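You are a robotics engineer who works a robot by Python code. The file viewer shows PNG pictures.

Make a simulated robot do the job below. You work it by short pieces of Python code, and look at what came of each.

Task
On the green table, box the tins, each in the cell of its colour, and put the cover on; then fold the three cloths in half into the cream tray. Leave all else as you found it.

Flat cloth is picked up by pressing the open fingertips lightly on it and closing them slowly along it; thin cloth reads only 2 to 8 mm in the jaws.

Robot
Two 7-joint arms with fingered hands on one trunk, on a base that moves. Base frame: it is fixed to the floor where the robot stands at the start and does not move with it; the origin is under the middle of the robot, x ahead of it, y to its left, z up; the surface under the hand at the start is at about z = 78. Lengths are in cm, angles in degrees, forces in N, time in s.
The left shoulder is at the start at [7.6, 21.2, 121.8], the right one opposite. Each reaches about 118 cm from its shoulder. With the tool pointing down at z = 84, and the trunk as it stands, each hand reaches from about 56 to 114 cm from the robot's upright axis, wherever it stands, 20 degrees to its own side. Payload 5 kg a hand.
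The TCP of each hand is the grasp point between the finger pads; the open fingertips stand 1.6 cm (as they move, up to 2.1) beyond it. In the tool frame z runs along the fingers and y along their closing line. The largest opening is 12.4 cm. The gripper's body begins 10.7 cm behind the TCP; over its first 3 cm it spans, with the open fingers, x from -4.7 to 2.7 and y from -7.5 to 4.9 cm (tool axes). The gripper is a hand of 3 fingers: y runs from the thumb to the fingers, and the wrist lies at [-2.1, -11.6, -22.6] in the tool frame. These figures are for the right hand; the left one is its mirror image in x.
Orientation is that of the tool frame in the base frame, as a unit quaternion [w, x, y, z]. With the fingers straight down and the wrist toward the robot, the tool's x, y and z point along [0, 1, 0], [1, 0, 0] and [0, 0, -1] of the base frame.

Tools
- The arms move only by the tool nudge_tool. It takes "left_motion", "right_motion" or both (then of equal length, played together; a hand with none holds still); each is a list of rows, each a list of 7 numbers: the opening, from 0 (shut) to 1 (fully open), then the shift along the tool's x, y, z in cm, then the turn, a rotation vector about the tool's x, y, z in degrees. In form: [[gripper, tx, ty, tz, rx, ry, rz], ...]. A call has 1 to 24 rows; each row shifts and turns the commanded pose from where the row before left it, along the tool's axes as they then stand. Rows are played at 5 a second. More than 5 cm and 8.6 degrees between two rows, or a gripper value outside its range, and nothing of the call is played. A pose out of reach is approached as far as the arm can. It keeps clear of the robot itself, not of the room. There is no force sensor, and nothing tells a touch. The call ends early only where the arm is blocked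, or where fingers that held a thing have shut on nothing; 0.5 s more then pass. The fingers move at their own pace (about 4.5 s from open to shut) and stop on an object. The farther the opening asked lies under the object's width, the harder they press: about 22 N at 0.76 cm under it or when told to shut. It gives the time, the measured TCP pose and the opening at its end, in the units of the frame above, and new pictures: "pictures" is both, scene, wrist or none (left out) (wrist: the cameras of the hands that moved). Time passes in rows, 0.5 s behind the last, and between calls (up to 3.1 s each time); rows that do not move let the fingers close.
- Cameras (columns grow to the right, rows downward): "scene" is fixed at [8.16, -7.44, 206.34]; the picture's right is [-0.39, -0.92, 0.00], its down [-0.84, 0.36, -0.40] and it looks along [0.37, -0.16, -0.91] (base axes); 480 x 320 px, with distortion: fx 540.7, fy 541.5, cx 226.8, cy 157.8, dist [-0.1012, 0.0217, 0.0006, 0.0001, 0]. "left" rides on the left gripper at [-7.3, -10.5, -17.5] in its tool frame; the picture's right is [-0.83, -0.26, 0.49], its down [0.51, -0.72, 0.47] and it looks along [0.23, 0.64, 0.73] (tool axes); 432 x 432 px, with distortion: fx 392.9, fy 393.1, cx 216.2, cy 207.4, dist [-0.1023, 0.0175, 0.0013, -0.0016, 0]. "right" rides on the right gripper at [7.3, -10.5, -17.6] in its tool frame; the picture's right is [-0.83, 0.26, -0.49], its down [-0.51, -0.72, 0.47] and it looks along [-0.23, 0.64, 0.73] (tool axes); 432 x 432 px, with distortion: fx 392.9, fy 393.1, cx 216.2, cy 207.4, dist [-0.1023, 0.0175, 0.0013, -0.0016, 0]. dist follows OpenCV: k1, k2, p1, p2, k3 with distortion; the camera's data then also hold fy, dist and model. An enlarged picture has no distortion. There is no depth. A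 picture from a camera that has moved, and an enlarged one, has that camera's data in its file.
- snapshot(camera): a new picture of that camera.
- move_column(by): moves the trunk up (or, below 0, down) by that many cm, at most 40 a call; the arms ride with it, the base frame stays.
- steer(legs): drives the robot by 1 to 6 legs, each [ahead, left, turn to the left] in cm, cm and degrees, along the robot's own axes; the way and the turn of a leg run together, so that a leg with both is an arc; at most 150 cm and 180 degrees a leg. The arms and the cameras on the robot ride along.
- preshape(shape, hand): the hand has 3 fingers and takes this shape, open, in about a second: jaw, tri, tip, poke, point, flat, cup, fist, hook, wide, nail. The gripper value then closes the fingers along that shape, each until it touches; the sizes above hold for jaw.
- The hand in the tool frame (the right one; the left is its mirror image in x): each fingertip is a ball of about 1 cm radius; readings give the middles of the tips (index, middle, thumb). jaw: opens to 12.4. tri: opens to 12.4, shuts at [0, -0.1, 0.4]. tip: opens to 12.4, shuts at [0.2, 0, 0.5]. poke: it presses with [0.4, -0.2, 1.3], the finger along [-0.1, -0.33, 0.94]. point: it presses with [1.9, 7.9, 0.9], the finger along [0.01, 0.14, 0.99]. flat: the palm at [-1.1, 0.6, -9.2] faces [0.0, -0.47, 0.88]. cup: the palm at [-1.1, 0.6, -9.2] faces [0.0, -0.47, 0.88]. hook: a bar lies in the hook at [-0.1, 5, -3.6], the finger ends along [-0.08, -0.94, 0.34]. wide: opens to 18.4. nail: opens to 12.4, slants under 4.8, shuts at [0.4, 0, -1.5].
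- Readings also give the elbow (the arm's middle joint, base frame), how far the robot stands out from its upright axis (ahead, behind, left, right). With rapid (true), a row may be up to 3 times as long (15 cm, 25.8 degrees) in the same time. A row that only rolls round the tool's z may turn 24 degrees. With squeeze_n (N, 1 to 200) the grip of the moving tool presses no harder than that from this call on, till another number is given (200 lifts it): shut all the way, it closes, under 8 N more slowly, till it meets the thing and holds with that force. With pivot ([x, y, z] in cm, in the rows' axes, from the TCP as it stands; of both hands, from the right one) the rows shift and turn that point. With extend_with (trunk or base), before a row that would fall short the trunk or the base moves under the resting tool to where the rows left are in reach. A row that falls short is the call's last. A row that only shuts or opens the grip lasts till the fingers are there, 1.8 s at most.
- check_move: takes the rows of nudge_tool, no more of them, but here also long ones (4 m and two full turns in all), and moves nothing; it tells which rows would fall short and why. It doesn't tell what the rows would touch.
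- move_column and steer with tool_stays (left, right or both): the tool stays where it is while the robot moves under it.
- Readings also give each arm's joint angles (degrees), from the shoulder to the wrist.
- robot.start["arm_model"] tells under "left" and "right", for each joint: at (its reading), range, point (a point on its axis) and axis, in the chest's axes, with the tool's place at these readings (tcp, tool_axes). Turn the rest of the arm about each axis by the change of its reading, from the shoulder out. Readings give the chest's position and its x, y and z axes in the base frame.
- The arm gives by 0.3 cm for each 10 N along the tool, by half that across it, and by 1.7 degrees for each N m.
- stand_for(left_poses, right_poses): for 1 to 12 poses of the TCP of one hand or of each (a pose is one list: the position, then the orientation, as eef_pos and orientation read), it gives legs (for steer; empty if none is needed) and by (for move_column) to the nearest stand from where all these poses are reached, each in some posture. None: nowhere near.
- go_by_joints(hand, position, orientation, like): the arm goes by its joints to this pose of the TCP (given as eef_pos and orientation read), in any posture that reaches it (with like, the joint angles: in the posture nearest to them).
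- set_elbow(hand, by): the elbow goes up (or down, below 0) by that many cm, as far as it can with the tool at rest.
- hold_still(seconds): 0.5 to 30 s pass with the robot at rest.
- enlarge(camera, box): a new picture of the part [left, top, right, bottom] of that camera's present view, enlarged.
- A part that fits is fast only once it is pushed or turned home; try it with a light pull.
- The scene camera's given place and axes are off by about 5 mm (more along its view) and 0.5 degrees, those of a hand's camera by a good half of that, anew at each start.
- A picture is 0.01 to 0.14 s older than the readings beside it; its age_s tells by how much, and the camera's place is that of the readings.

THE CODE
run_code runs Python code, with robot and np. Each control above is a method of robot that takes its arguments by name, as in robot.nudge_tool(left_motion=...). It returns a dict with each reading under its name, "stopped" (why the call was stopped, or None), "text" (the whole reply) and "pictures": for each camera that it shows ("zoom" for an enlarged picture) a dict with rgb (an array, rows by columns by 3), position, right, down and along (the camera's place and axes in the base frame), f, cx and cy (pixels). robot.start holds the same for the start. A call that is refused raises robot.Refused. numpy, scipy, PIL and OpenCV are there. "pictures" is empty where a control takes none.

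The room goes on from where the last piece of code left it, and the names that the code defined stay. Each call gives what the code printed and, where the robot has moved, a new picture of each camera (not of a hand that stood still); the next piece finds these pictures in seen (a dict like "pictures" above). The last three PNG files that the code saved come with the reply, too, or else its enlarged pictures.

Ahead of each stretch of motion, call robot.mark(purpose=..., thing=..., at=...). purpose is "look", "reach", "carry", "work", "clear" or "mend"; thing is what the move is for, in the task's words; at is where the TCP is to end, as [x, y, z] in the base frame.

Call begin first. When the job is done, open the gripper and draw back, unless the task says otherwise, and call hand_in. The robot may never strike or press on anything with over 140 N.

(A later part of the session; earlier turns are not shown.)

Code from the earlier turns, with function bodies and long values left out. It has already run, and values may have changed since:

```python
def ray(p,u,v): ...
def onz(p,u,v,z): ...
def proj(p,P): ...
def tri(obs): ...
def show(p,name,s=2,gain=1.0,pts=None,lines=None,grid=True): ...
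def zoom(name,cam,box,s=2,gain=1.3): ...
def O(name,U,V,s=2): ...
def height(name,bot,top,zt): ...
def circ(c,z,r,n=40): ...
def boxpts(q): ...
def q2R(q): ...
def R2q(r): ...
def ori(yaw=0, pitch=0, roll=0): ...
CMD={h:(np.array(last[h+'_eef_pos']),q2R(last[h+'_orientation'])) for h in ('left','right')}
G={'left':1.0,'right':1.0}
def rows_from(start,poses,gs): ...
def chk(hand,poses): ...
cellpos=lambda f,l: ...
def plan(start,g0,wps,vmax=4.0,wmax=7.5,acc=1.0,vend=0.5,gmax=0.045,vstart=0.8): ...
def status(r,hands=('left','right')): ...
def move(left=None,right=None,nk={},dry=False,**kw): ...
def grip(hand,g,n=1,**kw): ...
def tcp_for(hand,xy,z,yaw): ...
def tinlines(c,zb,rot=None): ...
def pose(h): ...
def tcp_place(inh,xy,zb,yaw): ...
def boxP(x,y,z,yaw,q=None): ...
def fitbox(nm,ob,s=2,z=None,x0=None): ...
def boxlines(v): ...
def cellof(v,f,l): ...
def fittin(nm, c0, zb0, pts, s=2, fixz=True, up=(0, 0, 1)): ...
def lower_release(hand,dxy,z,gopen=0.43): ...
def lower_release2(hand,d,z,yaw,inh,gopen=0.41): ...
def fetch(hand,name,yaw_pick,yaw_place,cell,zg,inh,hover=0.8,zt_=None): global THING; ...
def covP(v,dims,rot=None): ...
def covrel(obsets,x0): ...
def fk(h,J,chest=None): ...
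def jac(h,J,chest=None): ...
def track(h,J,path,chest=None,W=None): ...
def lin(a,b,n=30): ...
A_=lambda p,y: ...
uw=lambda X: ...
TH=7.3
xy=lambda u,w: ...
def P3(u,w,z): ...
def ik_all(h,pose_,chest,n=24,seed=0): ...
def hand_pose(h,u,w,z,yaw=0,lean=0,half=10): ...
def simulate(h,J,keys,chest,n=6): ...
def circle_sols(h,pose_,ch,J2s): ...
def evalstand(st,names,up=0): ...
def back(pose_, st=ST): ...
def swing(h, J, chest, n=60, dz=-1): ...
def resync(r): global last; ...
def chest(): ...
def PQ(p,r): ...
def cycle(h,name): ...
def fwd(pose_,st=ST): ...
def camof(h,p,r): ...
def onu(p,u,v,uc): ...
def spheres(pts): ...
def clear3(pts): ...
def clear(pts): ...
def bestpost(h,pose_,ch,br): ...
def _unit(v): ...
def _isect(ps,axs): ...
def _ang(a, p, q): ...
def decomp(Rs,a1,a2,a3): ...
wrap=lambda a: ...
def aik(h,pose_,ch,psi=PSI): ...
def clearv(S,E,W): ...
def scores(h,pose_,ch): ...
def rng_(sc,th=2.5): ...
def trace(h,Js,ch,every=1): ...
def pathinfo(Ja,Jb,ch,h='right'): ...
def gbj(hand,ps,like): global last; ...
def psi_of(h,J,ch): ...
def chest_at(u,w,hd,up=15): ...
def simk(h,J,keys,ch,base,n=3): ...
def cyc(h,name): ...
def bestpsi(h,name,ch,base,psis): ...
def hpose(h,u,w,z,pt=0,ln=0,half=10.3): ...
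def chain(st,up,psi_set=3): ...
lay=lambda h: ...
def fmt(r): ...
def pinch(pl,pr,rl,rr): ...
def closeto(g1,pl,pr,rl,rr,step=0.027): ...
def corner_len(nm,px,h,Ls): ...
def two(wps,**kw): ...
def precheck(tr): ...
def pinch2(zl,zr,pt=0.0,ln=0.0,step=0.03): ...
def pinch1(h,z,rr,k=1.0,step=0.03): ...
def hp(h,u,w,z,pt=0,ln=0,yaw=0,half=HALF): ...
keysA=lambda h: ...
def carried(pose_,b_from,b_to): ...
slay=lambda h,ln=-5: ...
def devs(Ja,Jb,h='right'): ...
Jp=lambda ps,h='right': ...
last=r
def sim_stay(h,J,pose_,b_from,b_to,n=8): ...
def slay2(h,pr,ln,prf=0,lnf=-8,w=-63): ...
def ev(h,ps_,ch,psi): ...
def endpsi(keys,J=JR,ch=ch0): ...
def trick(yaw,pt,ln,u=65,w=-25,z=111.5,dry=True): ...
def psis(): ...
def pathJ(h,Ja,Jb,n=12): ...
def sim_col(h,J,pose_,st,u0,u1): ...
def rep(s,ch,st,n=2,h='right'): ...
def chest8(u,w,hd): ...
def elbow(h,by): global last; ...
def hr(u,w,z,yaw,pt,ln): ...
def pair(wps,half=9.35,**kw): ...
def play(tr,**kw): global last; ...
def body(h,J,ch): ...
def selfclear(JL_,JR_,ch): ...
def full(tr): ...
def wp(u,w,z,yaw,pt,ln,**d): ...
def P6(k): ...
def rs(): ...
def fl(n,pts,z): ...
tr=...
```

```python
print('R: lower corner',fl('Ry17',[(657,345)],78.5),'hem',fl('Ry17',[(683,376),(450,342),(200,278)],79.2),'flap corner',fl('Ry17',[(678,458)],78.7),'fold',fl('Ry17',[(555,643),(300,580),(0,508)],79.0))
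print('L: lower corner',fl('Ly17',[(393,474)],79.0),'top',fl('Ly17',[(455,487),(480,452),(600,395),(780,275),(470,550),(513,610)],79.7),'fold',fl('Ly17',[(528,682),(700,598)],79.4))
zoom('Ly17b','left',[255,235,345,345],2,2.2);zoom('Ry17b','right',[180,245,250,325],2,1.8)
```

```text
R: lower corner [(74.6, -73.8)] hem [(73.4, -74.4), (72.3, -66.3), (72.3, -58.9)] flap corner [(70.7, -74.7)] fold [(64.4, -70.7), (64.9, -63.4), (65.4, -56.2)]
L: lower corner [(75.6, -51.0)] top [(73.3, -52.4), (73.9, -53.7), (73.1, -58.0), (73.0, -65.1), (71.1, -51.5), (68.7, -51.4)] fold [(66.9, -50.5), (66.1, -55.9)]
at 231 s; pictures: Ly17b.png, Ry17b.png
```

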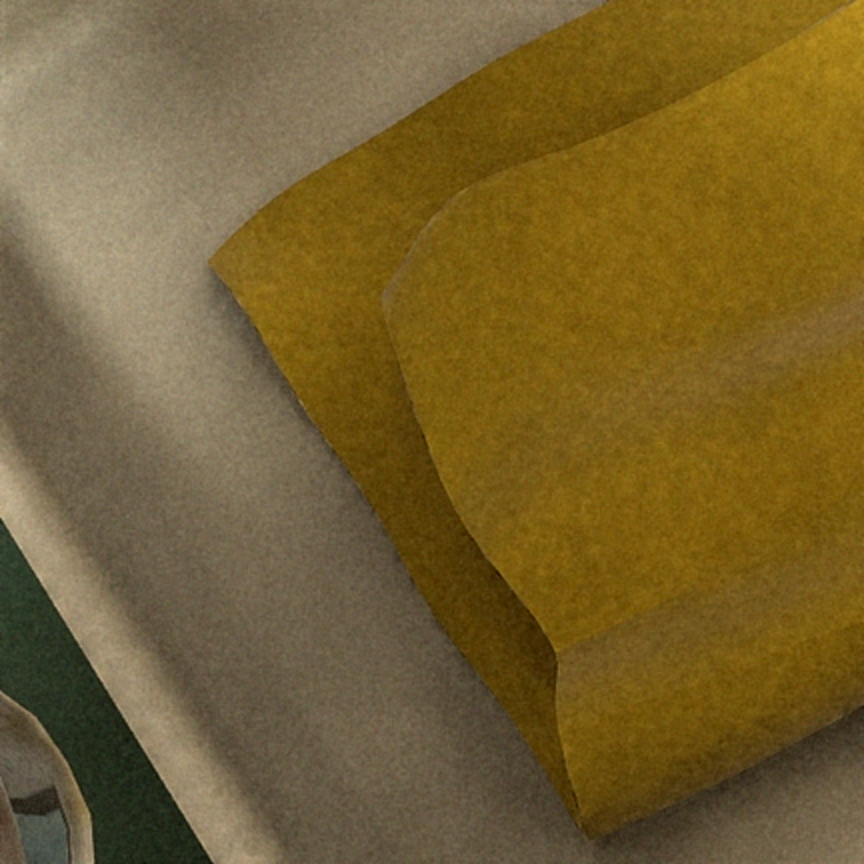

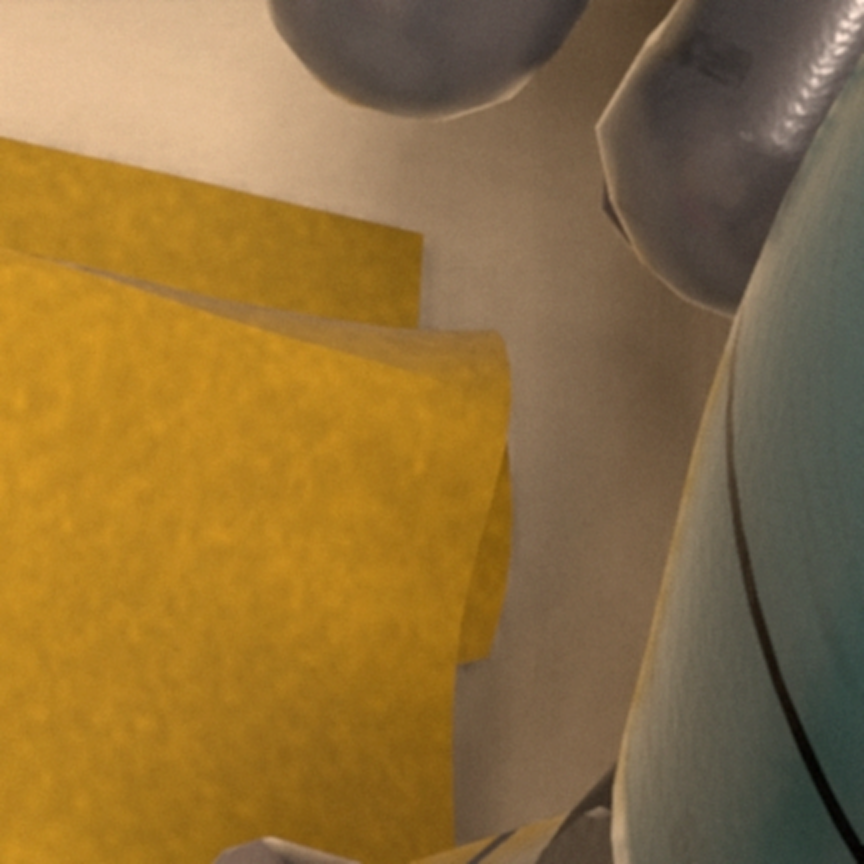

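```python
def toolpt(n,U,V,x,h):
    o,d=ray(*O(n,U,V));p,r_=CMD[h];o=r_.inv().apply(o-p);d=r_.inv().apply(d);return (o+d*(x-o[0])/d[0]).round(1)
print('right thumb: disc',toolpt('Ry17',592,585,1.3,'right'),'back of knuckle',toolpt('Ry17',580,665,1.3,'right'),'back of link',toolpt('Ry17',665,688,1.0,'right'),toolpt('Ry17',722,697,1.0,'right'),'base',toolpt('Ry17',810,722,0.5,'right'))
print('right index discs',toolpt('Ry17',665,172,2.0,'right'),toolpt('Ry17',742,60,2.0,'right'),'backs',toolpt('Ry17',680,132,2.0,'right'),toolpt('Ry17',770,12,2.0,'right'))
print('near rim inner R',fl('Ry17',[(0,786),(400,812),(740,840)],81.8),'floor line',fl('Ry17',[(0,735),(400,765),(740,790)],78.3))
print('near rim inner L',fl('Ly17',[(740,850),(860,772)],82.3),'left rim inner',fl('Ly17',[(245,432),(520,835)],82.3))
```

```text
right thumb: disc [ 1.3 -4.7 -2.5] back of knuckle [ 1.3 -5.9 -3. ] back of link [ 1.  -6.4 -5. ] [ 1.  -6.6 -6.4] base [ 0.5 -6.8 -7.4]
right index discs [ 2.   3.8 -1.1] [ 2.   5.4 -3.3] backs [ 2.   5.  -1.2] [ 2.   6.3 -4. ]
near rim inner R [(59.6, -58.0), (59.8, -66.1), (59.8, -75.1)] floor line [(60.8, -57.8), (61.1, -67.0), (61.4, -77.4)]
near rim inner L [(60.0, -52.0), (59.9, -55.2)] left rim inner [(78.1, -47.6), (62.8, -48.1)]
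at 231 s; pictures: none, as the robot has not moved
```

```python
oL=(-11,6,-1.5);oR=(-9,6,-0.5)
tr=move(left=[wp(68.1,-53.4,86,*oL,g=0.32,rad=3),wp(68.1,-53.5,80.9,*oL,v=1.0)],right=[wp(66.3,-71.9,85.5,*oR,g=0.32,rad=3),wp(66.2,-72.0,80.4,*oR,v=1.0)],vmax=2.0,wmax=4.0,acc=0.4,vend=0.3,dry=True);full(tr)
```

```text
rows 12
left err 0.02 clear [29.3 37.3 18.6] lim [ 81.   7.  60.  42. 138.  37.  86.] end psi 72 elbow [45. -6.] 112.0
right err 0.01 clear [ 5.8  3.  11.5] lim [111.  44. 138.  59. 130.  35. 139.] end psi 13 elbow [ 18. -44.] 97.0
self (Lcam-Rarm,Rcam-Larm,cams,arms) min [4.6 6.4 0.3 7.2] end [5.  6.4 0.3 7.2]
every row is in reach
at 231 s; pictures: scene
```

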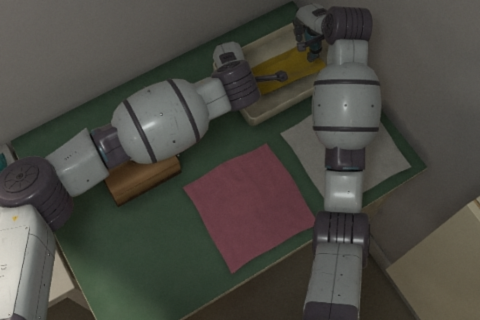

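```python
robot.mark(purpose='mend',thing='yellow cloth',at=[float(x) for x in tr['right'][0][-1][0]])
r=play(tr);rs()
zoom('Ly18','left',[160,180,400,420],2,2.2);zoom('Ry18','right',[60,190,300,430],2,2.0);zoom('Sy18','scene',[225,40,345,120],2,1.5)
```

```text
t 233.6 stopped: None
left [ 74.25 -44.35  81.01] err [-0.1   0.06  0.11] [-0.25  0.29  0.19] gap 4.06 tips [[-0.92, 3.04, 0.53], [1.57, 2.92, 0.48], [0.05, -3.02, 0.34]] elbow [45.79, -0.3, 112.69] J [87.2, -15.4, -90.6, 43.8, 26.6, -66.7, 85.3]
right [ 74.73 -63.02  80.43] err [-0.08 -0.02  0.03] [0.1  0.32 0.11] gap 4.0 tips [[0.87, 2.91, 0.51], [-1.5, 2.95, 0.56], [0.01, -3.04, 0.34]] elbow [23.6, -41.21, 97.18] J [56.8, 22.4, 8.4, 60.4, 34.3, -63.3, -32.9]
{'left': np.float64(76.2), 'right': np.float64(13.4)} clear [ 5.6  3.2 11.8] self [5.1 6.5 0.5 7.4]
at 234 s; pictures: scene, right, left, Ly18.png, Ry18.png, Sy18.png
```

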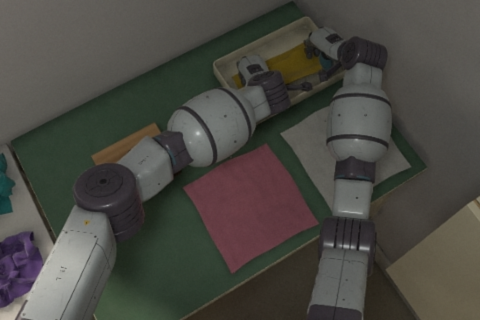

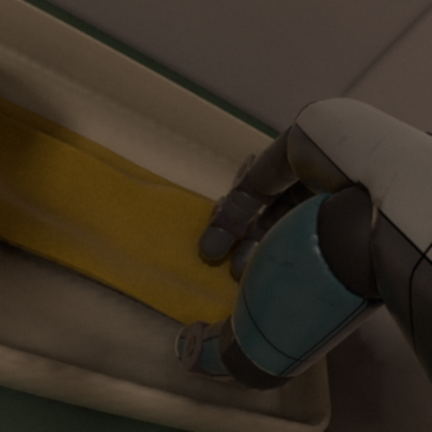

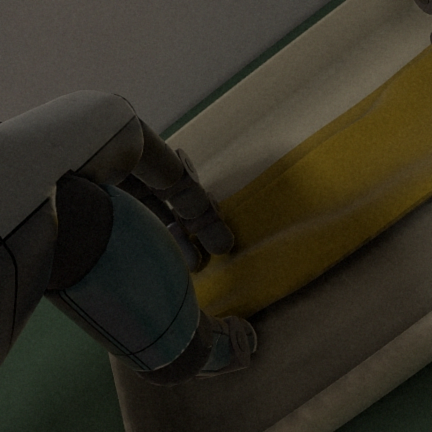

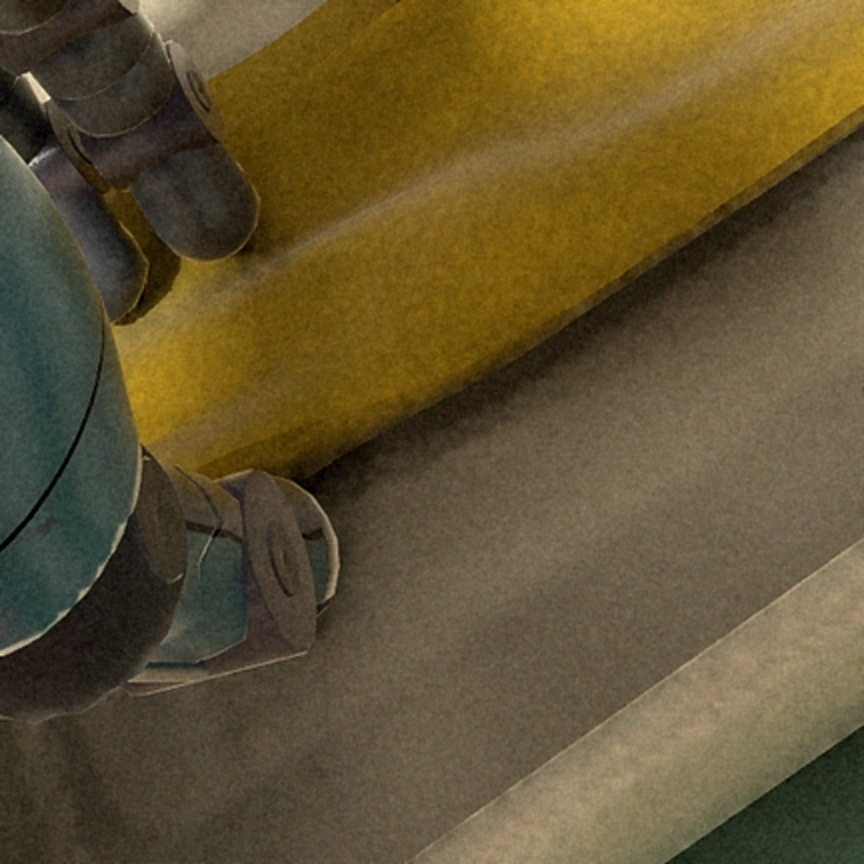

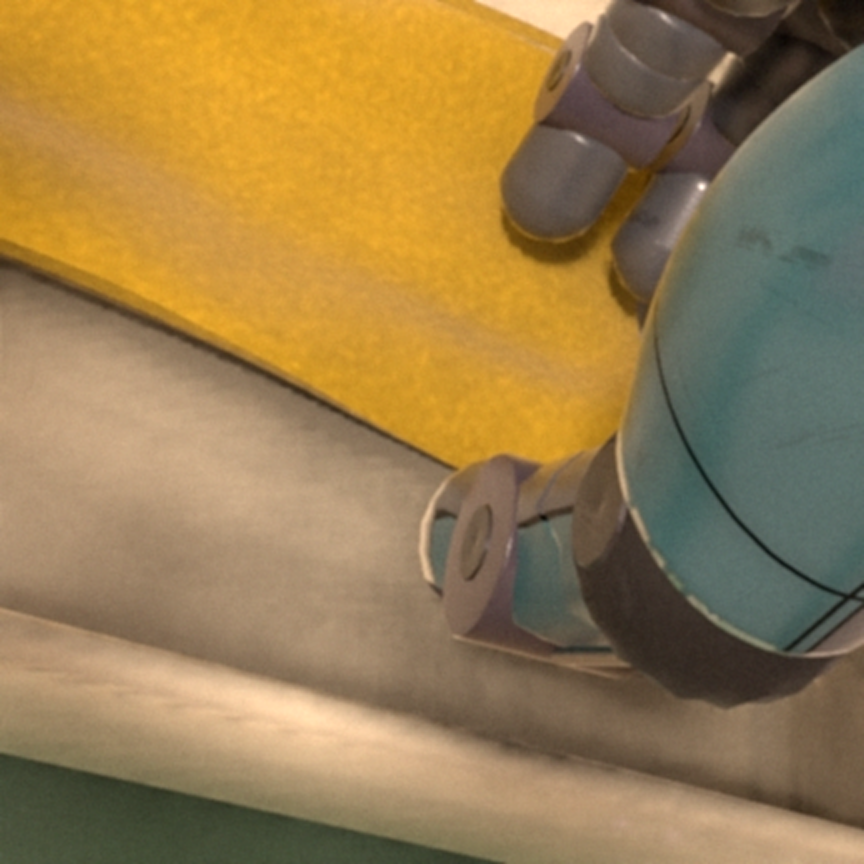

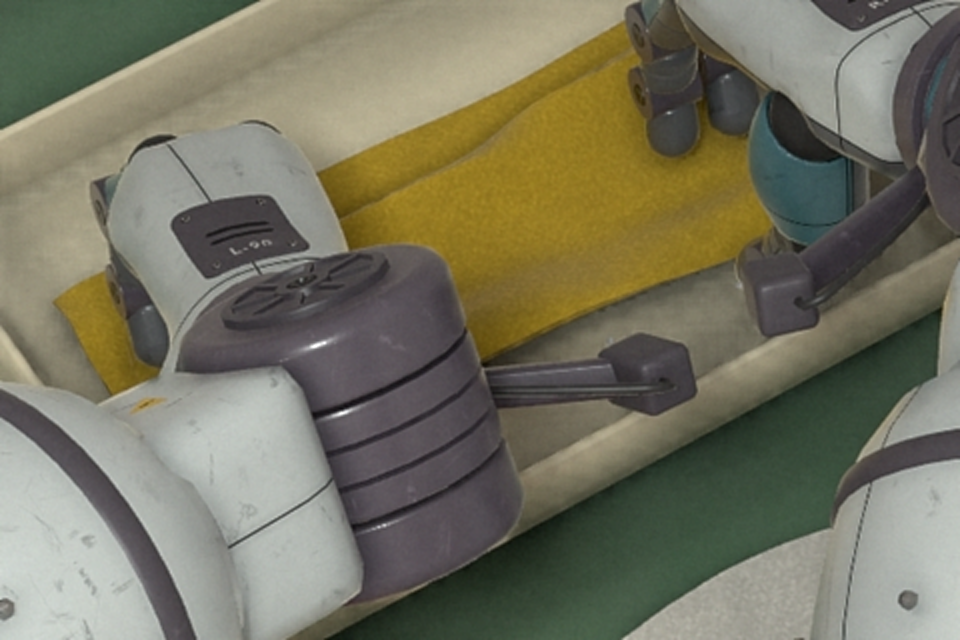

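```python
def dn(zl,zr,n=2):
    tr={}
    for h,z in (('left',zl),('right',zr)):
        if z is None: continue
        p,r_=CMD[h];tr[h]=([(np.r_[p[:2],p[2]+(z-p[2])*(k+1)/n],r_) for k in range(n)],[G[h]]*n)
    return play(tr)
r=dn(80.35,79.8)
zoom('Ly19','left',[170,200,330,360],2,2.2);zoom('Ry19','right',[140,200,300,360],2,2.0)
```

```text
t 234.5 stopped: None
left [ 74.17 -44.38  80.68] err [-0.18  0.03  0.33] [-0.33  0.53  0.18] gap 4.09 tips [[-0.92, 3.04, 0.53], [1.57, 2.92, 0.48], [0.04, -2.99, 0.28]] elbow [45.61, -0.4, 112.5] J [86.9, -15.6, -90.5, 43.1, 26.6, -66.3, 85.0]
right [ 74.68 -63.    79.89] err [-0.13  0.    0.09] [0.18 0.4  0.11] gap 3.97 tips [[0.87, 2.91, 0.51], [-1.5, 2.95, 0.56], [0.01, -3.04, 0.34]] elbow [23.61, -41.1, 97.2] J [56.7, 22.3, 8.4, 59.8, 34.4, -62.7, -33.2]
at 234 s; pictures: scene, right, left, Ly19.png, Ry19.png
```

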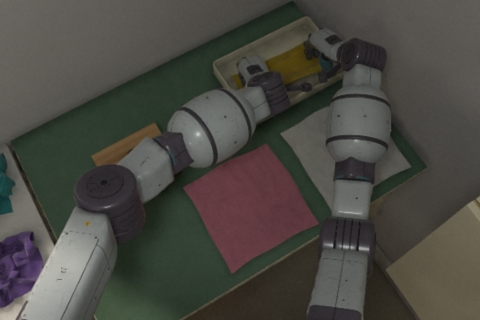

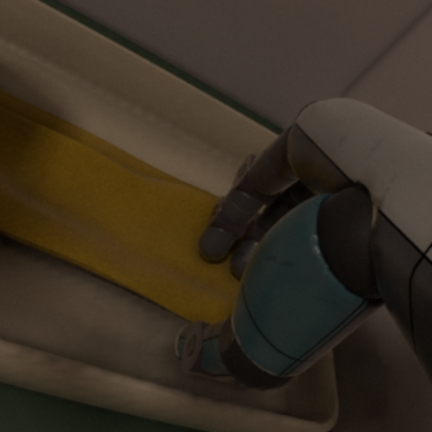

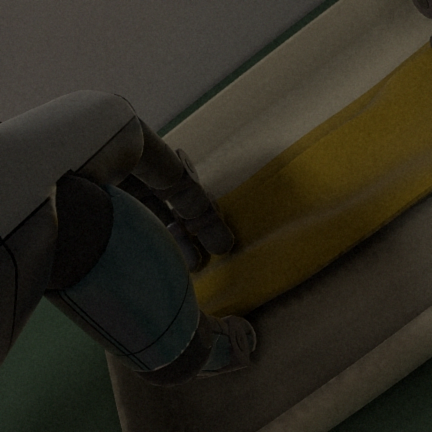

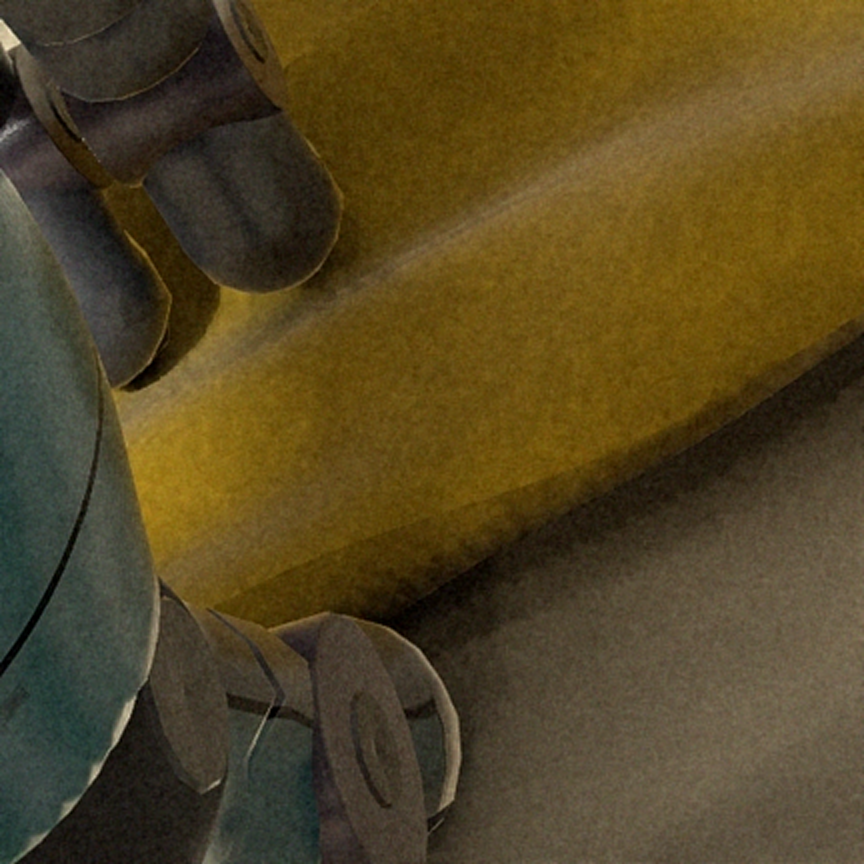

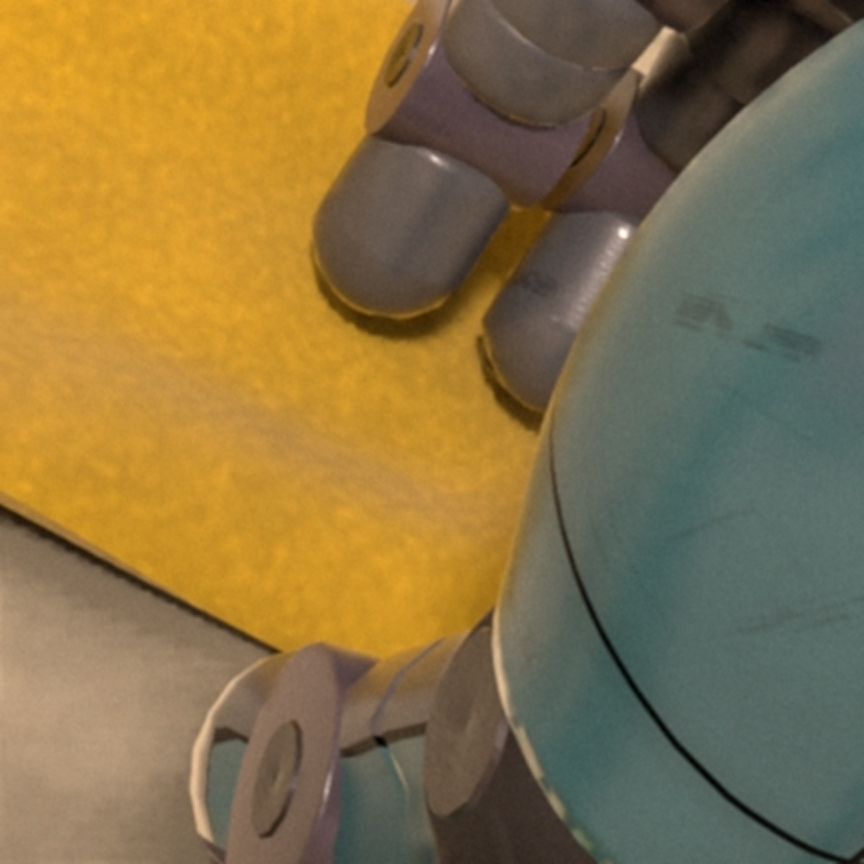

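```python
r=play({'left':([(P3(68.1,-53.5,80.45),ori(TH-11,4.5,-1))],[0.32]),'right':([(P3(66.2,-72.0,79.58),ori(TH-9,4.5,0))],[0.32])})
```

```text
t 235.0 stopped: None
left [ 74.28 -44.36  80.66] err [-0.07  0.05  0.21] [-0.38  0.51  0.07] gap 3.94 tips [[-0.92, 3.04, 0.53], [1.57, 2.92, 0.48], [0.04, -2.97, 0.33]] elbow [45.4, -0.91, 112.68] J [87.0, -16.2, -89.7, 41.6, 28.1, -66.3, 83.0]
right [ 74.7  -63.04  79.79] err [-0.11 -0.04  0.21] [0.06 0.28 0.16] gap 4.0 tips [[0.87, 2.91, 0.51], [-1.5, 2.95, 0.56], [0.01, -2.98, 0.42]] elbow [24.1, -41.39, 97.7] J [57.7, 22.4, 7.9, 58.6, 34.0, -63.7, -32.8]
at 235 s; pictures: scene
```

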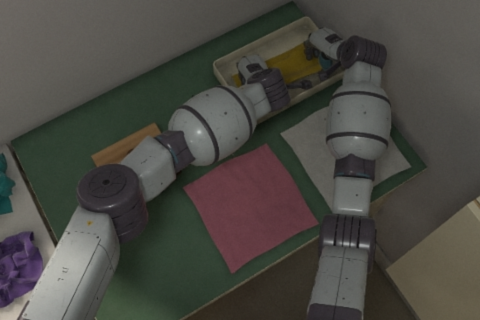

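```python
def pinch3(spec,step=0.03):
    """spec: hand -> (k, dz): k = share of the half travel by which the TCP advances along its y (1: fingers still, -1: thumb still)"""
    tr={}
    for h,(k,dz) in spec.items():
        g0=G[h];gs=list(np.linspace(g0,0.11,int(round((max(G[x] for x in spec)-0.11)/step))+1)[1:])+[0.0,0.0]
        sh=[6.2*(g0-g) for g in gs[:-2]];tot=6.2*g0-0.15;sh+=[sh[-1]+(tot-sh[-1])*0.7,tot]
        p,r_=CMD[h];y=r_.apply([0,1,0]);y[2]=0;y/=np.linalg.norm(y)
        tr[h]=([(p+k*s*y+[0,0,dz*s/tot],r_) for s in sh],gs)
    return play(tr,squeeze_n=20)
robot.mark(purpose='mend',thing='yellow cloth',at=[float(x) for x in P3(65.2,-71.9,79.7)])
r=pinch3({'left':(-0.4,0.1),'right':(-0.5,0.1)})
zoom('Ly20','left',[160,180,400,420],2,2.2);zoom('Ry20','right',[60,190,300,430],2,2.0);zoom('Sy20','scene',[225,40,345,120],2,1.5)
```

```text
t 238.3 stopped: None
left [ 73.49 -44.3   80.67] err [-0.12  0.07  0.12] [-0.31  0.26  0.08] gap 0.93 tips [[-0.78, 1.26, 0.43], [1.48, 1.25, 0.31], [-0.07, -0.73, 0.03]] elbow [45.71, -0.29, 112.51] J [86.8, -15.5, -89.9, 43.8, 27.4, -67.5, 84.0]
right [ 73.93 -63.03  79.81] err [ 0.03 -0.05  0.13] [0.06 0.12 0.16] gap 0.0 tips [[0.9, 0.92, 0.65], [-1.63, 0.73, 0.51], [0.09, -1.09, 0.34]] elbow [23.21, -41.39, 97.1] J [56.3, 22.6, 8.3, 60.5, 34.3, -64.2, -32.5]
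at 239 s; pictures: scene, right, left, Ly20.png, Ry20.png, Sy20.png
```

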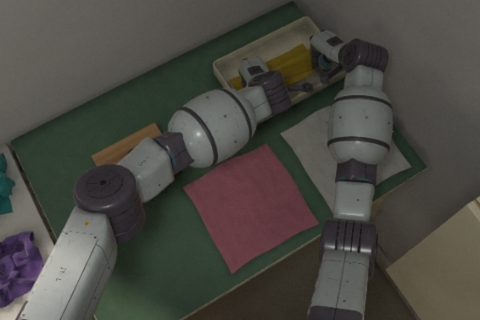

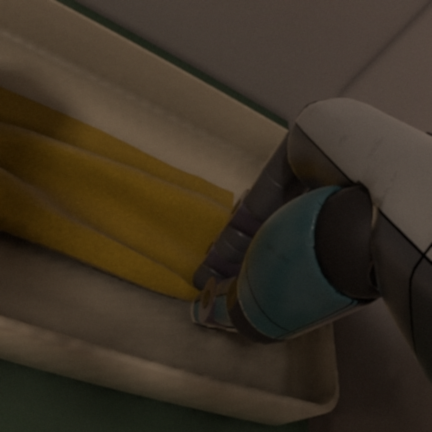

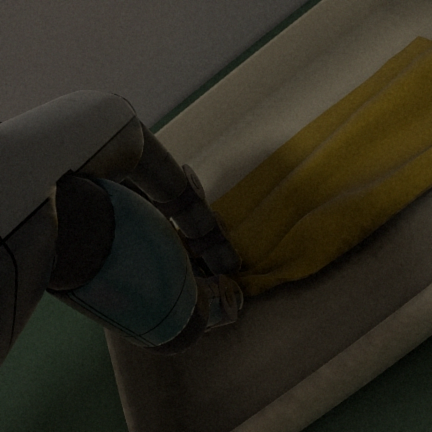

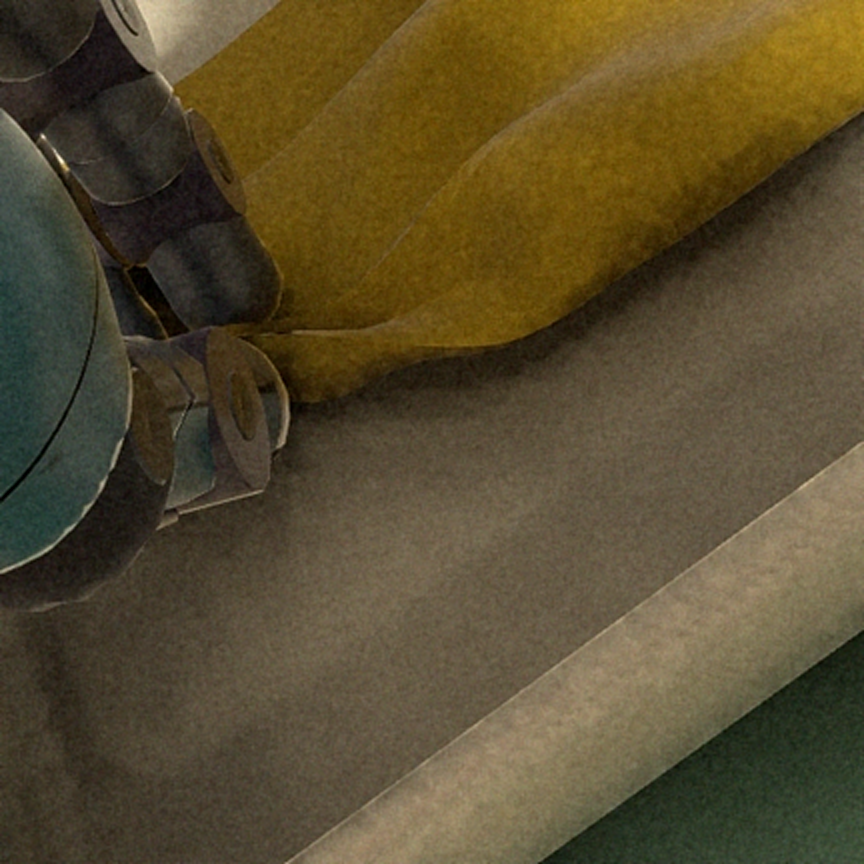

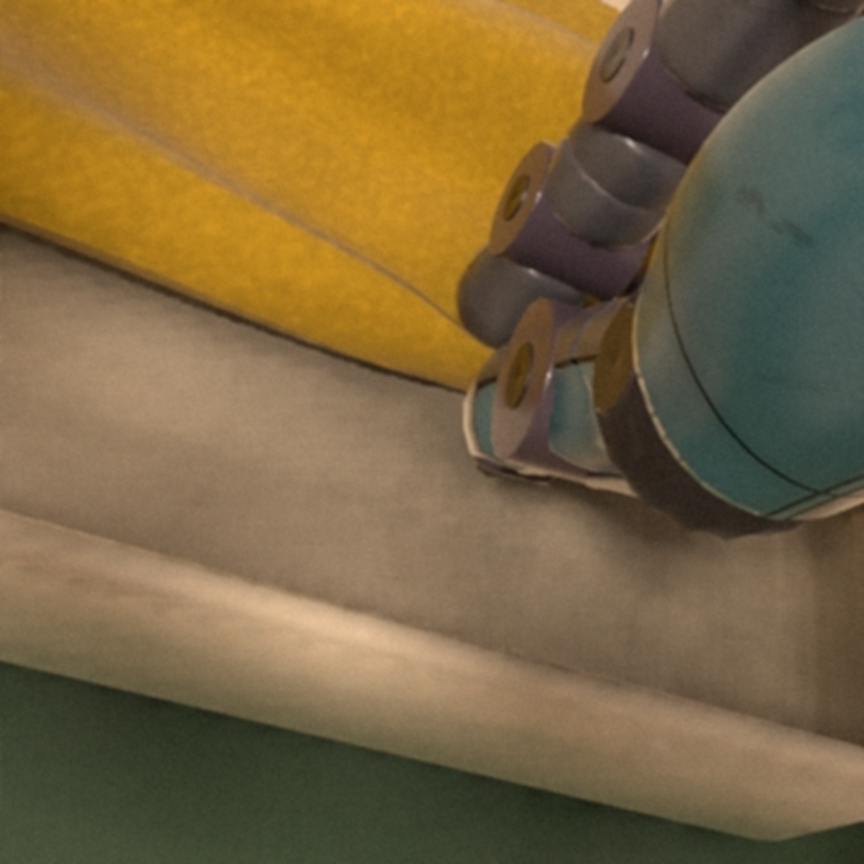

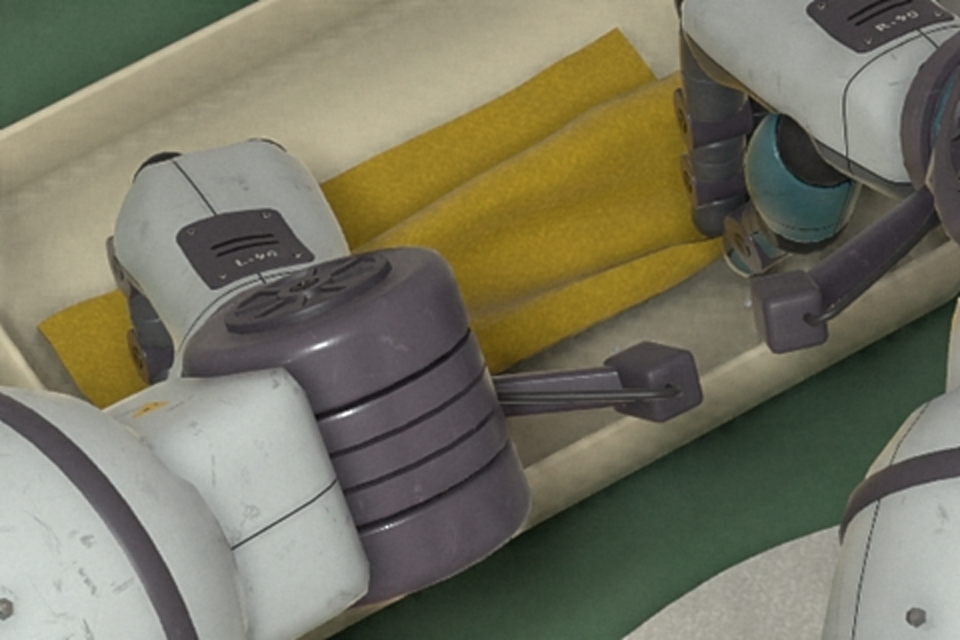

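```python
zoom('Ry20b','right',[150,230,250,330],2,2.0);zoom('Sy20b','scene',[295,45,340,82],2,1.6);zoom('Ly20b','left',[300,0,432,200],2,2.0)
```

```text
at 239 s; pictures: Ry20b.png, Sy20b.png, Ly20b.png
```

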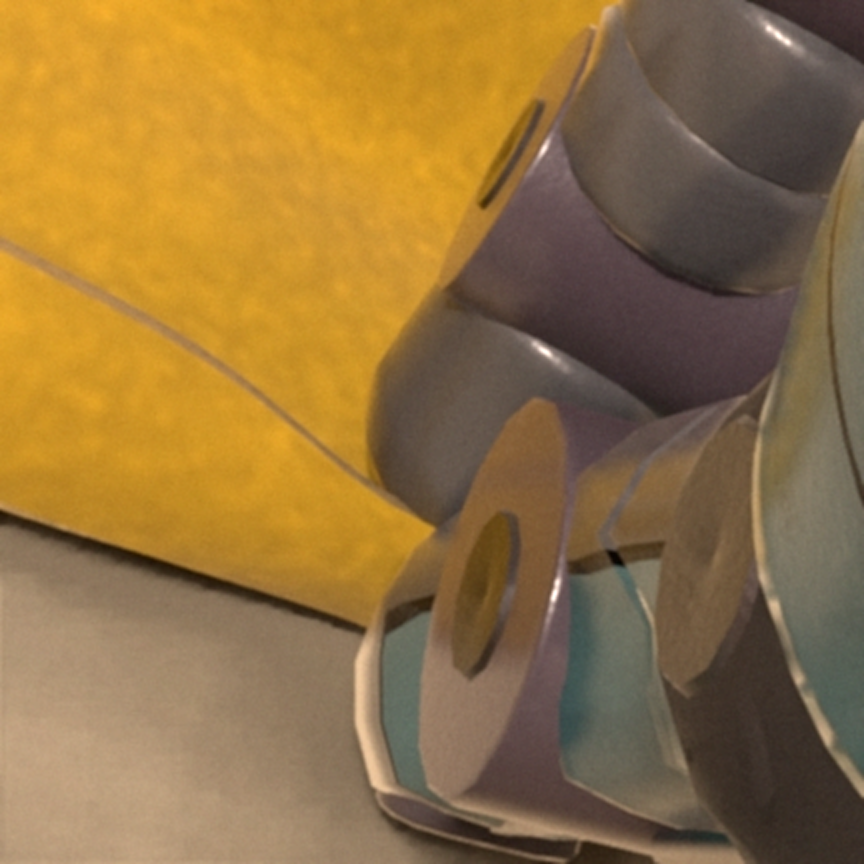

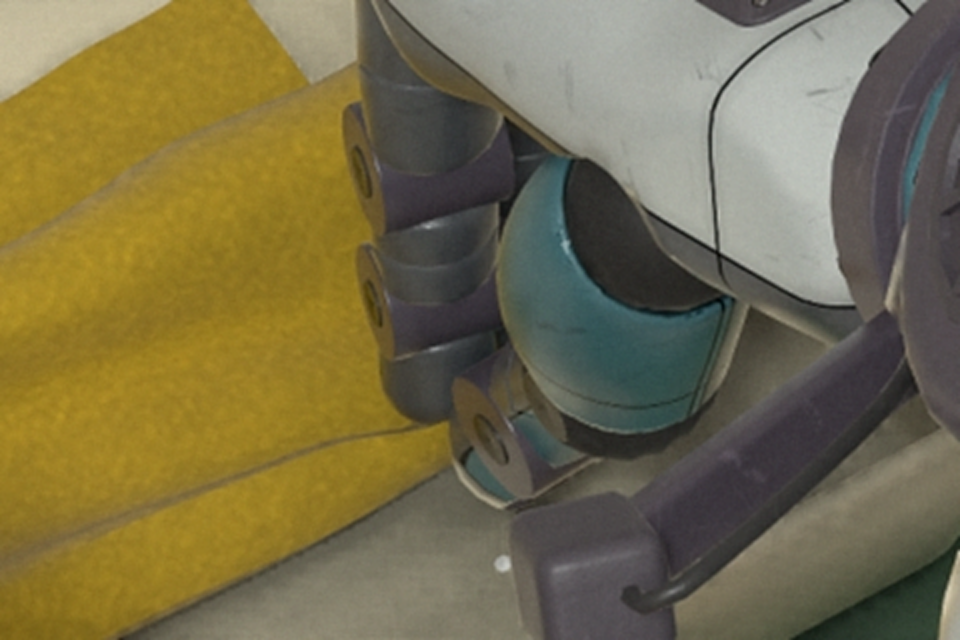

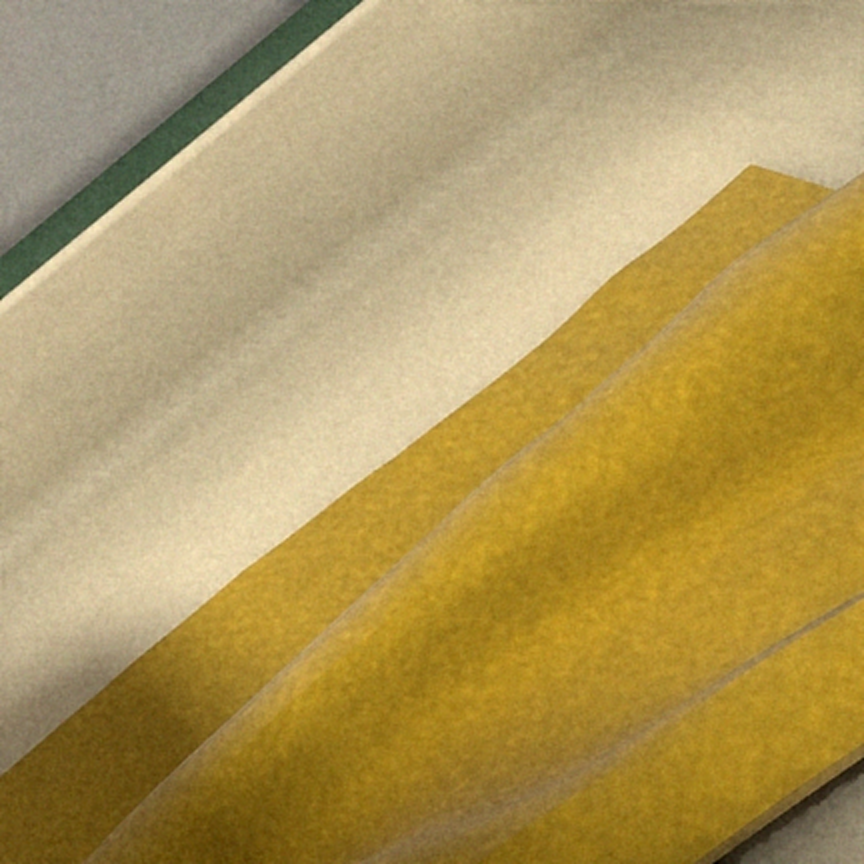

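```python
robot.mark(purpose='mend',thing='yellow cloth',at=[float(x) for x in P3(66.5,-71.7,80.9)])
tr=move(right=[wp(65.4,-71.85,81.1,-8,5,0,g=0.06,rad=0.3),wp(66.5,-71.7,81.1,-7,5,0,g=0.36)],vmax=1.0,gmax=0.045,vstart=1.0,vend=1.0,dry=True);full(tr)
r=play(tr);rs()
zoom('Ry21','right',[100,210,280,390],2,2.0);zoom('Sy21','scene',[270,35,342,83],2,1.6)
```

```text
rows 9
right err 0.01 clear [ 5.3  2.8 11.8] lim [112.  46. 139.  57. 129.  50. 138.] end psi 13 elbow [ 19. -44.] 98.0
self (Lcam-Rarm,Rcam-Larm,cams,arms) min [4.8 6.5 0.5 6.9] end [4.8 6.5 0.7 6.9]
every row is in reach
right fingertips at the last pose, as now bent (base frame): [[75.7, -62.3, 80.6], [75.3, -64.2, 80.7], [74.1, -62.9, 80.7]]
t 241.3 stopped: None
right [ 74.97 -62.64  81.16] err [-0.1   0.03  0.06] [-0.1   0.22  0.1 ] gap 3.77 tips [[0.88, 3.05, 0.54], [-1.51, 2.99, 0.56], [-0.02, -3.11, 0.43]] elbow [24.09, -41.6, 97.91] J [58.0, 22.8, 7.6, 59.6, 35.4, -65.0, -34.1]
{'left': np.float64(75.3), 'right': np.float64(13.8)} clear [ 5.3  3.1 12.2] self [4.9 6.5 0.7 7. ]
at 241 s; pictures: scene, right, Ry21.png, Sy21.png
```

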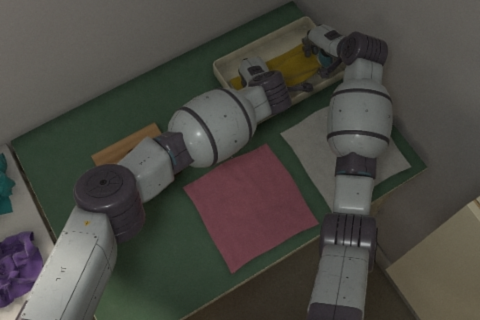

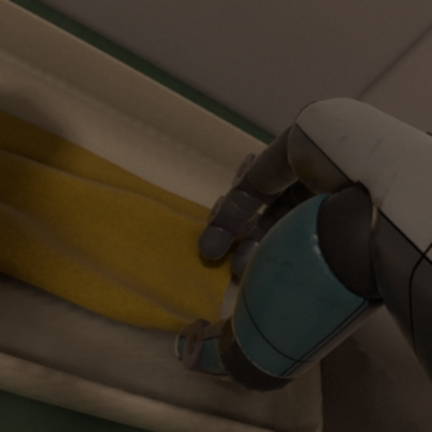

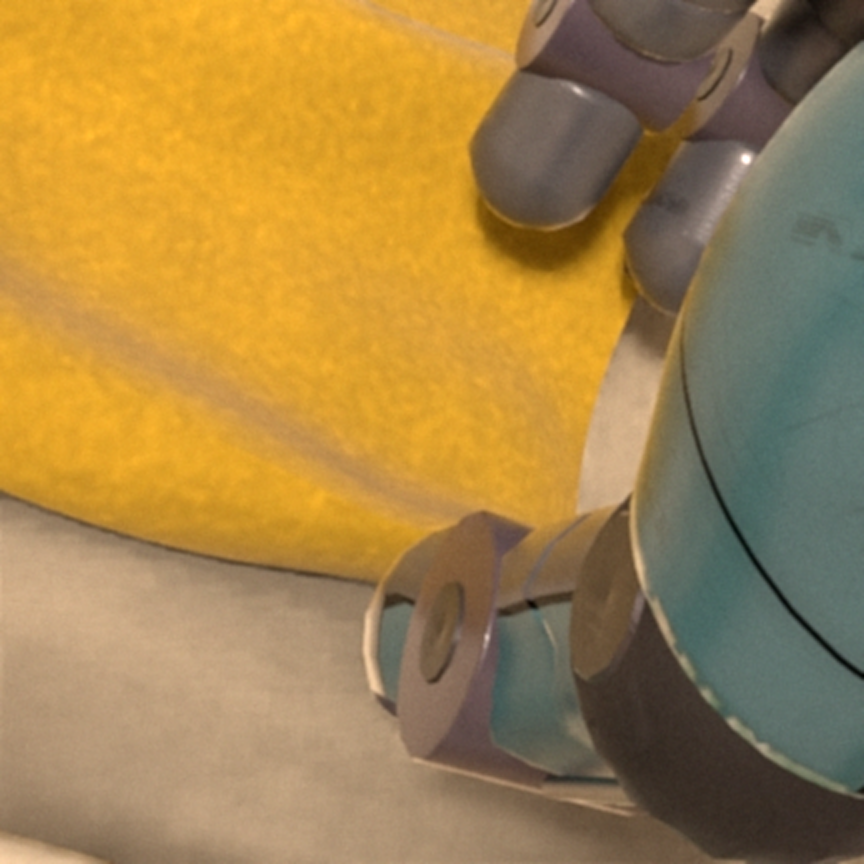

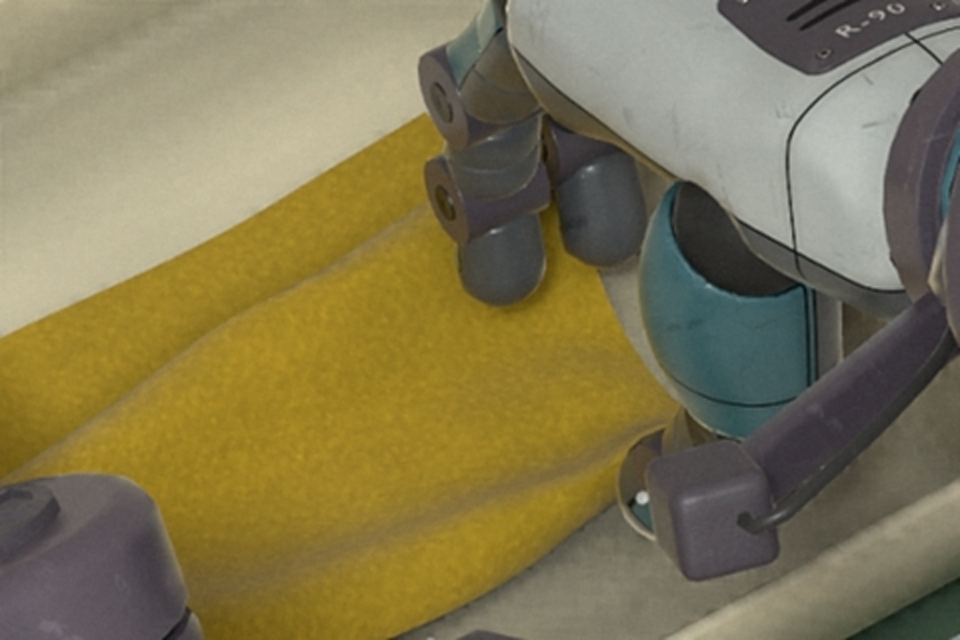

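```python
print('edge',fl('Ry21',[(578,490),(590,400),(632,300)],78.9),'fold',fl('Ry21',[(380,582),(200,555),(0,492)],78.7),'crest',fl('Ry21',[(0,275),(300,440),(470,510)],79.6),'hem',fl('Ry21',[(360,3),(500,55)],79.4))
print('S fold',fl('Sy21',[(390,637),(520,572),(620,495)],79.0),'crest',fl('Sy21',[(200,595),(480,495),(660,428)],80),'hem',fl('Sy21',[(30,465),(250,305),(420,210)],79.8),'lower',fl('Sy21',[(0,335),(420,115)],78.8))
for h in CMD: print(h,[np.r_[uw(p),p[2]].round(1) for p in (q2R(last[h+'_orientation']).apply(last[h+'_fingertips'])+last[h+'_eef_pos'])])
```

```text
edge [(66.2, -73.2), (67.5, -73.2), (69.3, -73.7)] fold [(64.3, -70.9), (63.9, -68.7), (63.8, -66.4)] crest [(65.6, -65.5), (65.1, -69.2), (65.1, -71.4)] hem [(71.6, -68.7), (71.8, -70.9)]
S fold [(65.4, -65.4), (65.3, -68.6), (65.8, -71.5)] crest [(67.8, -62.1), (66.9, -68.5), (66.3, -72.7)] hem [(72.4, -60.8), (73.4, -67.0), (73.6, -71.5)] lower [(76.0, -62.4), (76.2, -73.3)]
left [array([ 68.4, -54.4,  80.5]), array([ 68.8, -51.9,  80.5]), array([ 66.6, -53.3,  80.4])]
right [array([ 69.6, -71.2,  80.9]), array([ 69.2, -73.5,  80.9]), array([ 63.4, -71.3,  80.5])]
at 241 s; pictures: none, as the robot has not moved
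```

```python
robot.mark(purpose='mend',thing='yellow cloth',at=[float(x) for x in P3(65.9,-71.3,79.7)])
o=ori(TH-7,5,0)
r=play({'right':([(P3(66.45,-71.5,80.6),o),(P3(66.45,-71.4,80.0),o),(P3(66.45,-71.4,79.6),o)],[0.36]*3)})
r=pinch3({'right':(-0.3,0.05)})
zoom('Ry22','right',[100,210,280,390],2,2.0);zoom('Sy22','scene',[225,35,345,115],2,1.6)
```

```text
t 242.4 stopped: None
right [ 74.94 -62.41  79.85] err [-0.04 -0.03  0.25] [-0.1   0.22  0.1 ] gap 4.29 tips [[0.91, 3.06, 0.46], [-1.63, 3.23, 0.44], [-0.01, -3.3, 0.46]] elbow [24.21, -41.01, 97.59] J [57.7, 21.9, 8.5, 58.6, 34.9, -64.0, -35.2]
t 245.6 stopped: None
right [ 74.22 -62.41  79.73] err [-0.14 -0.03  0.08] [-0.1   0.06  0.1 ] gap 0.99 tips [[0.94, 1.11, 0.44], [-1.43, 1.2, 0.3], [0.15, -0.79, 0.1]] elbow [23.49, -41.02, 97.02] J [56.6, 22.1, 8.8, 60.2, 35.1, -64.5, -35.0]
at 246 s; pictures: scene, right, Ry22.png, Sy22.png
```

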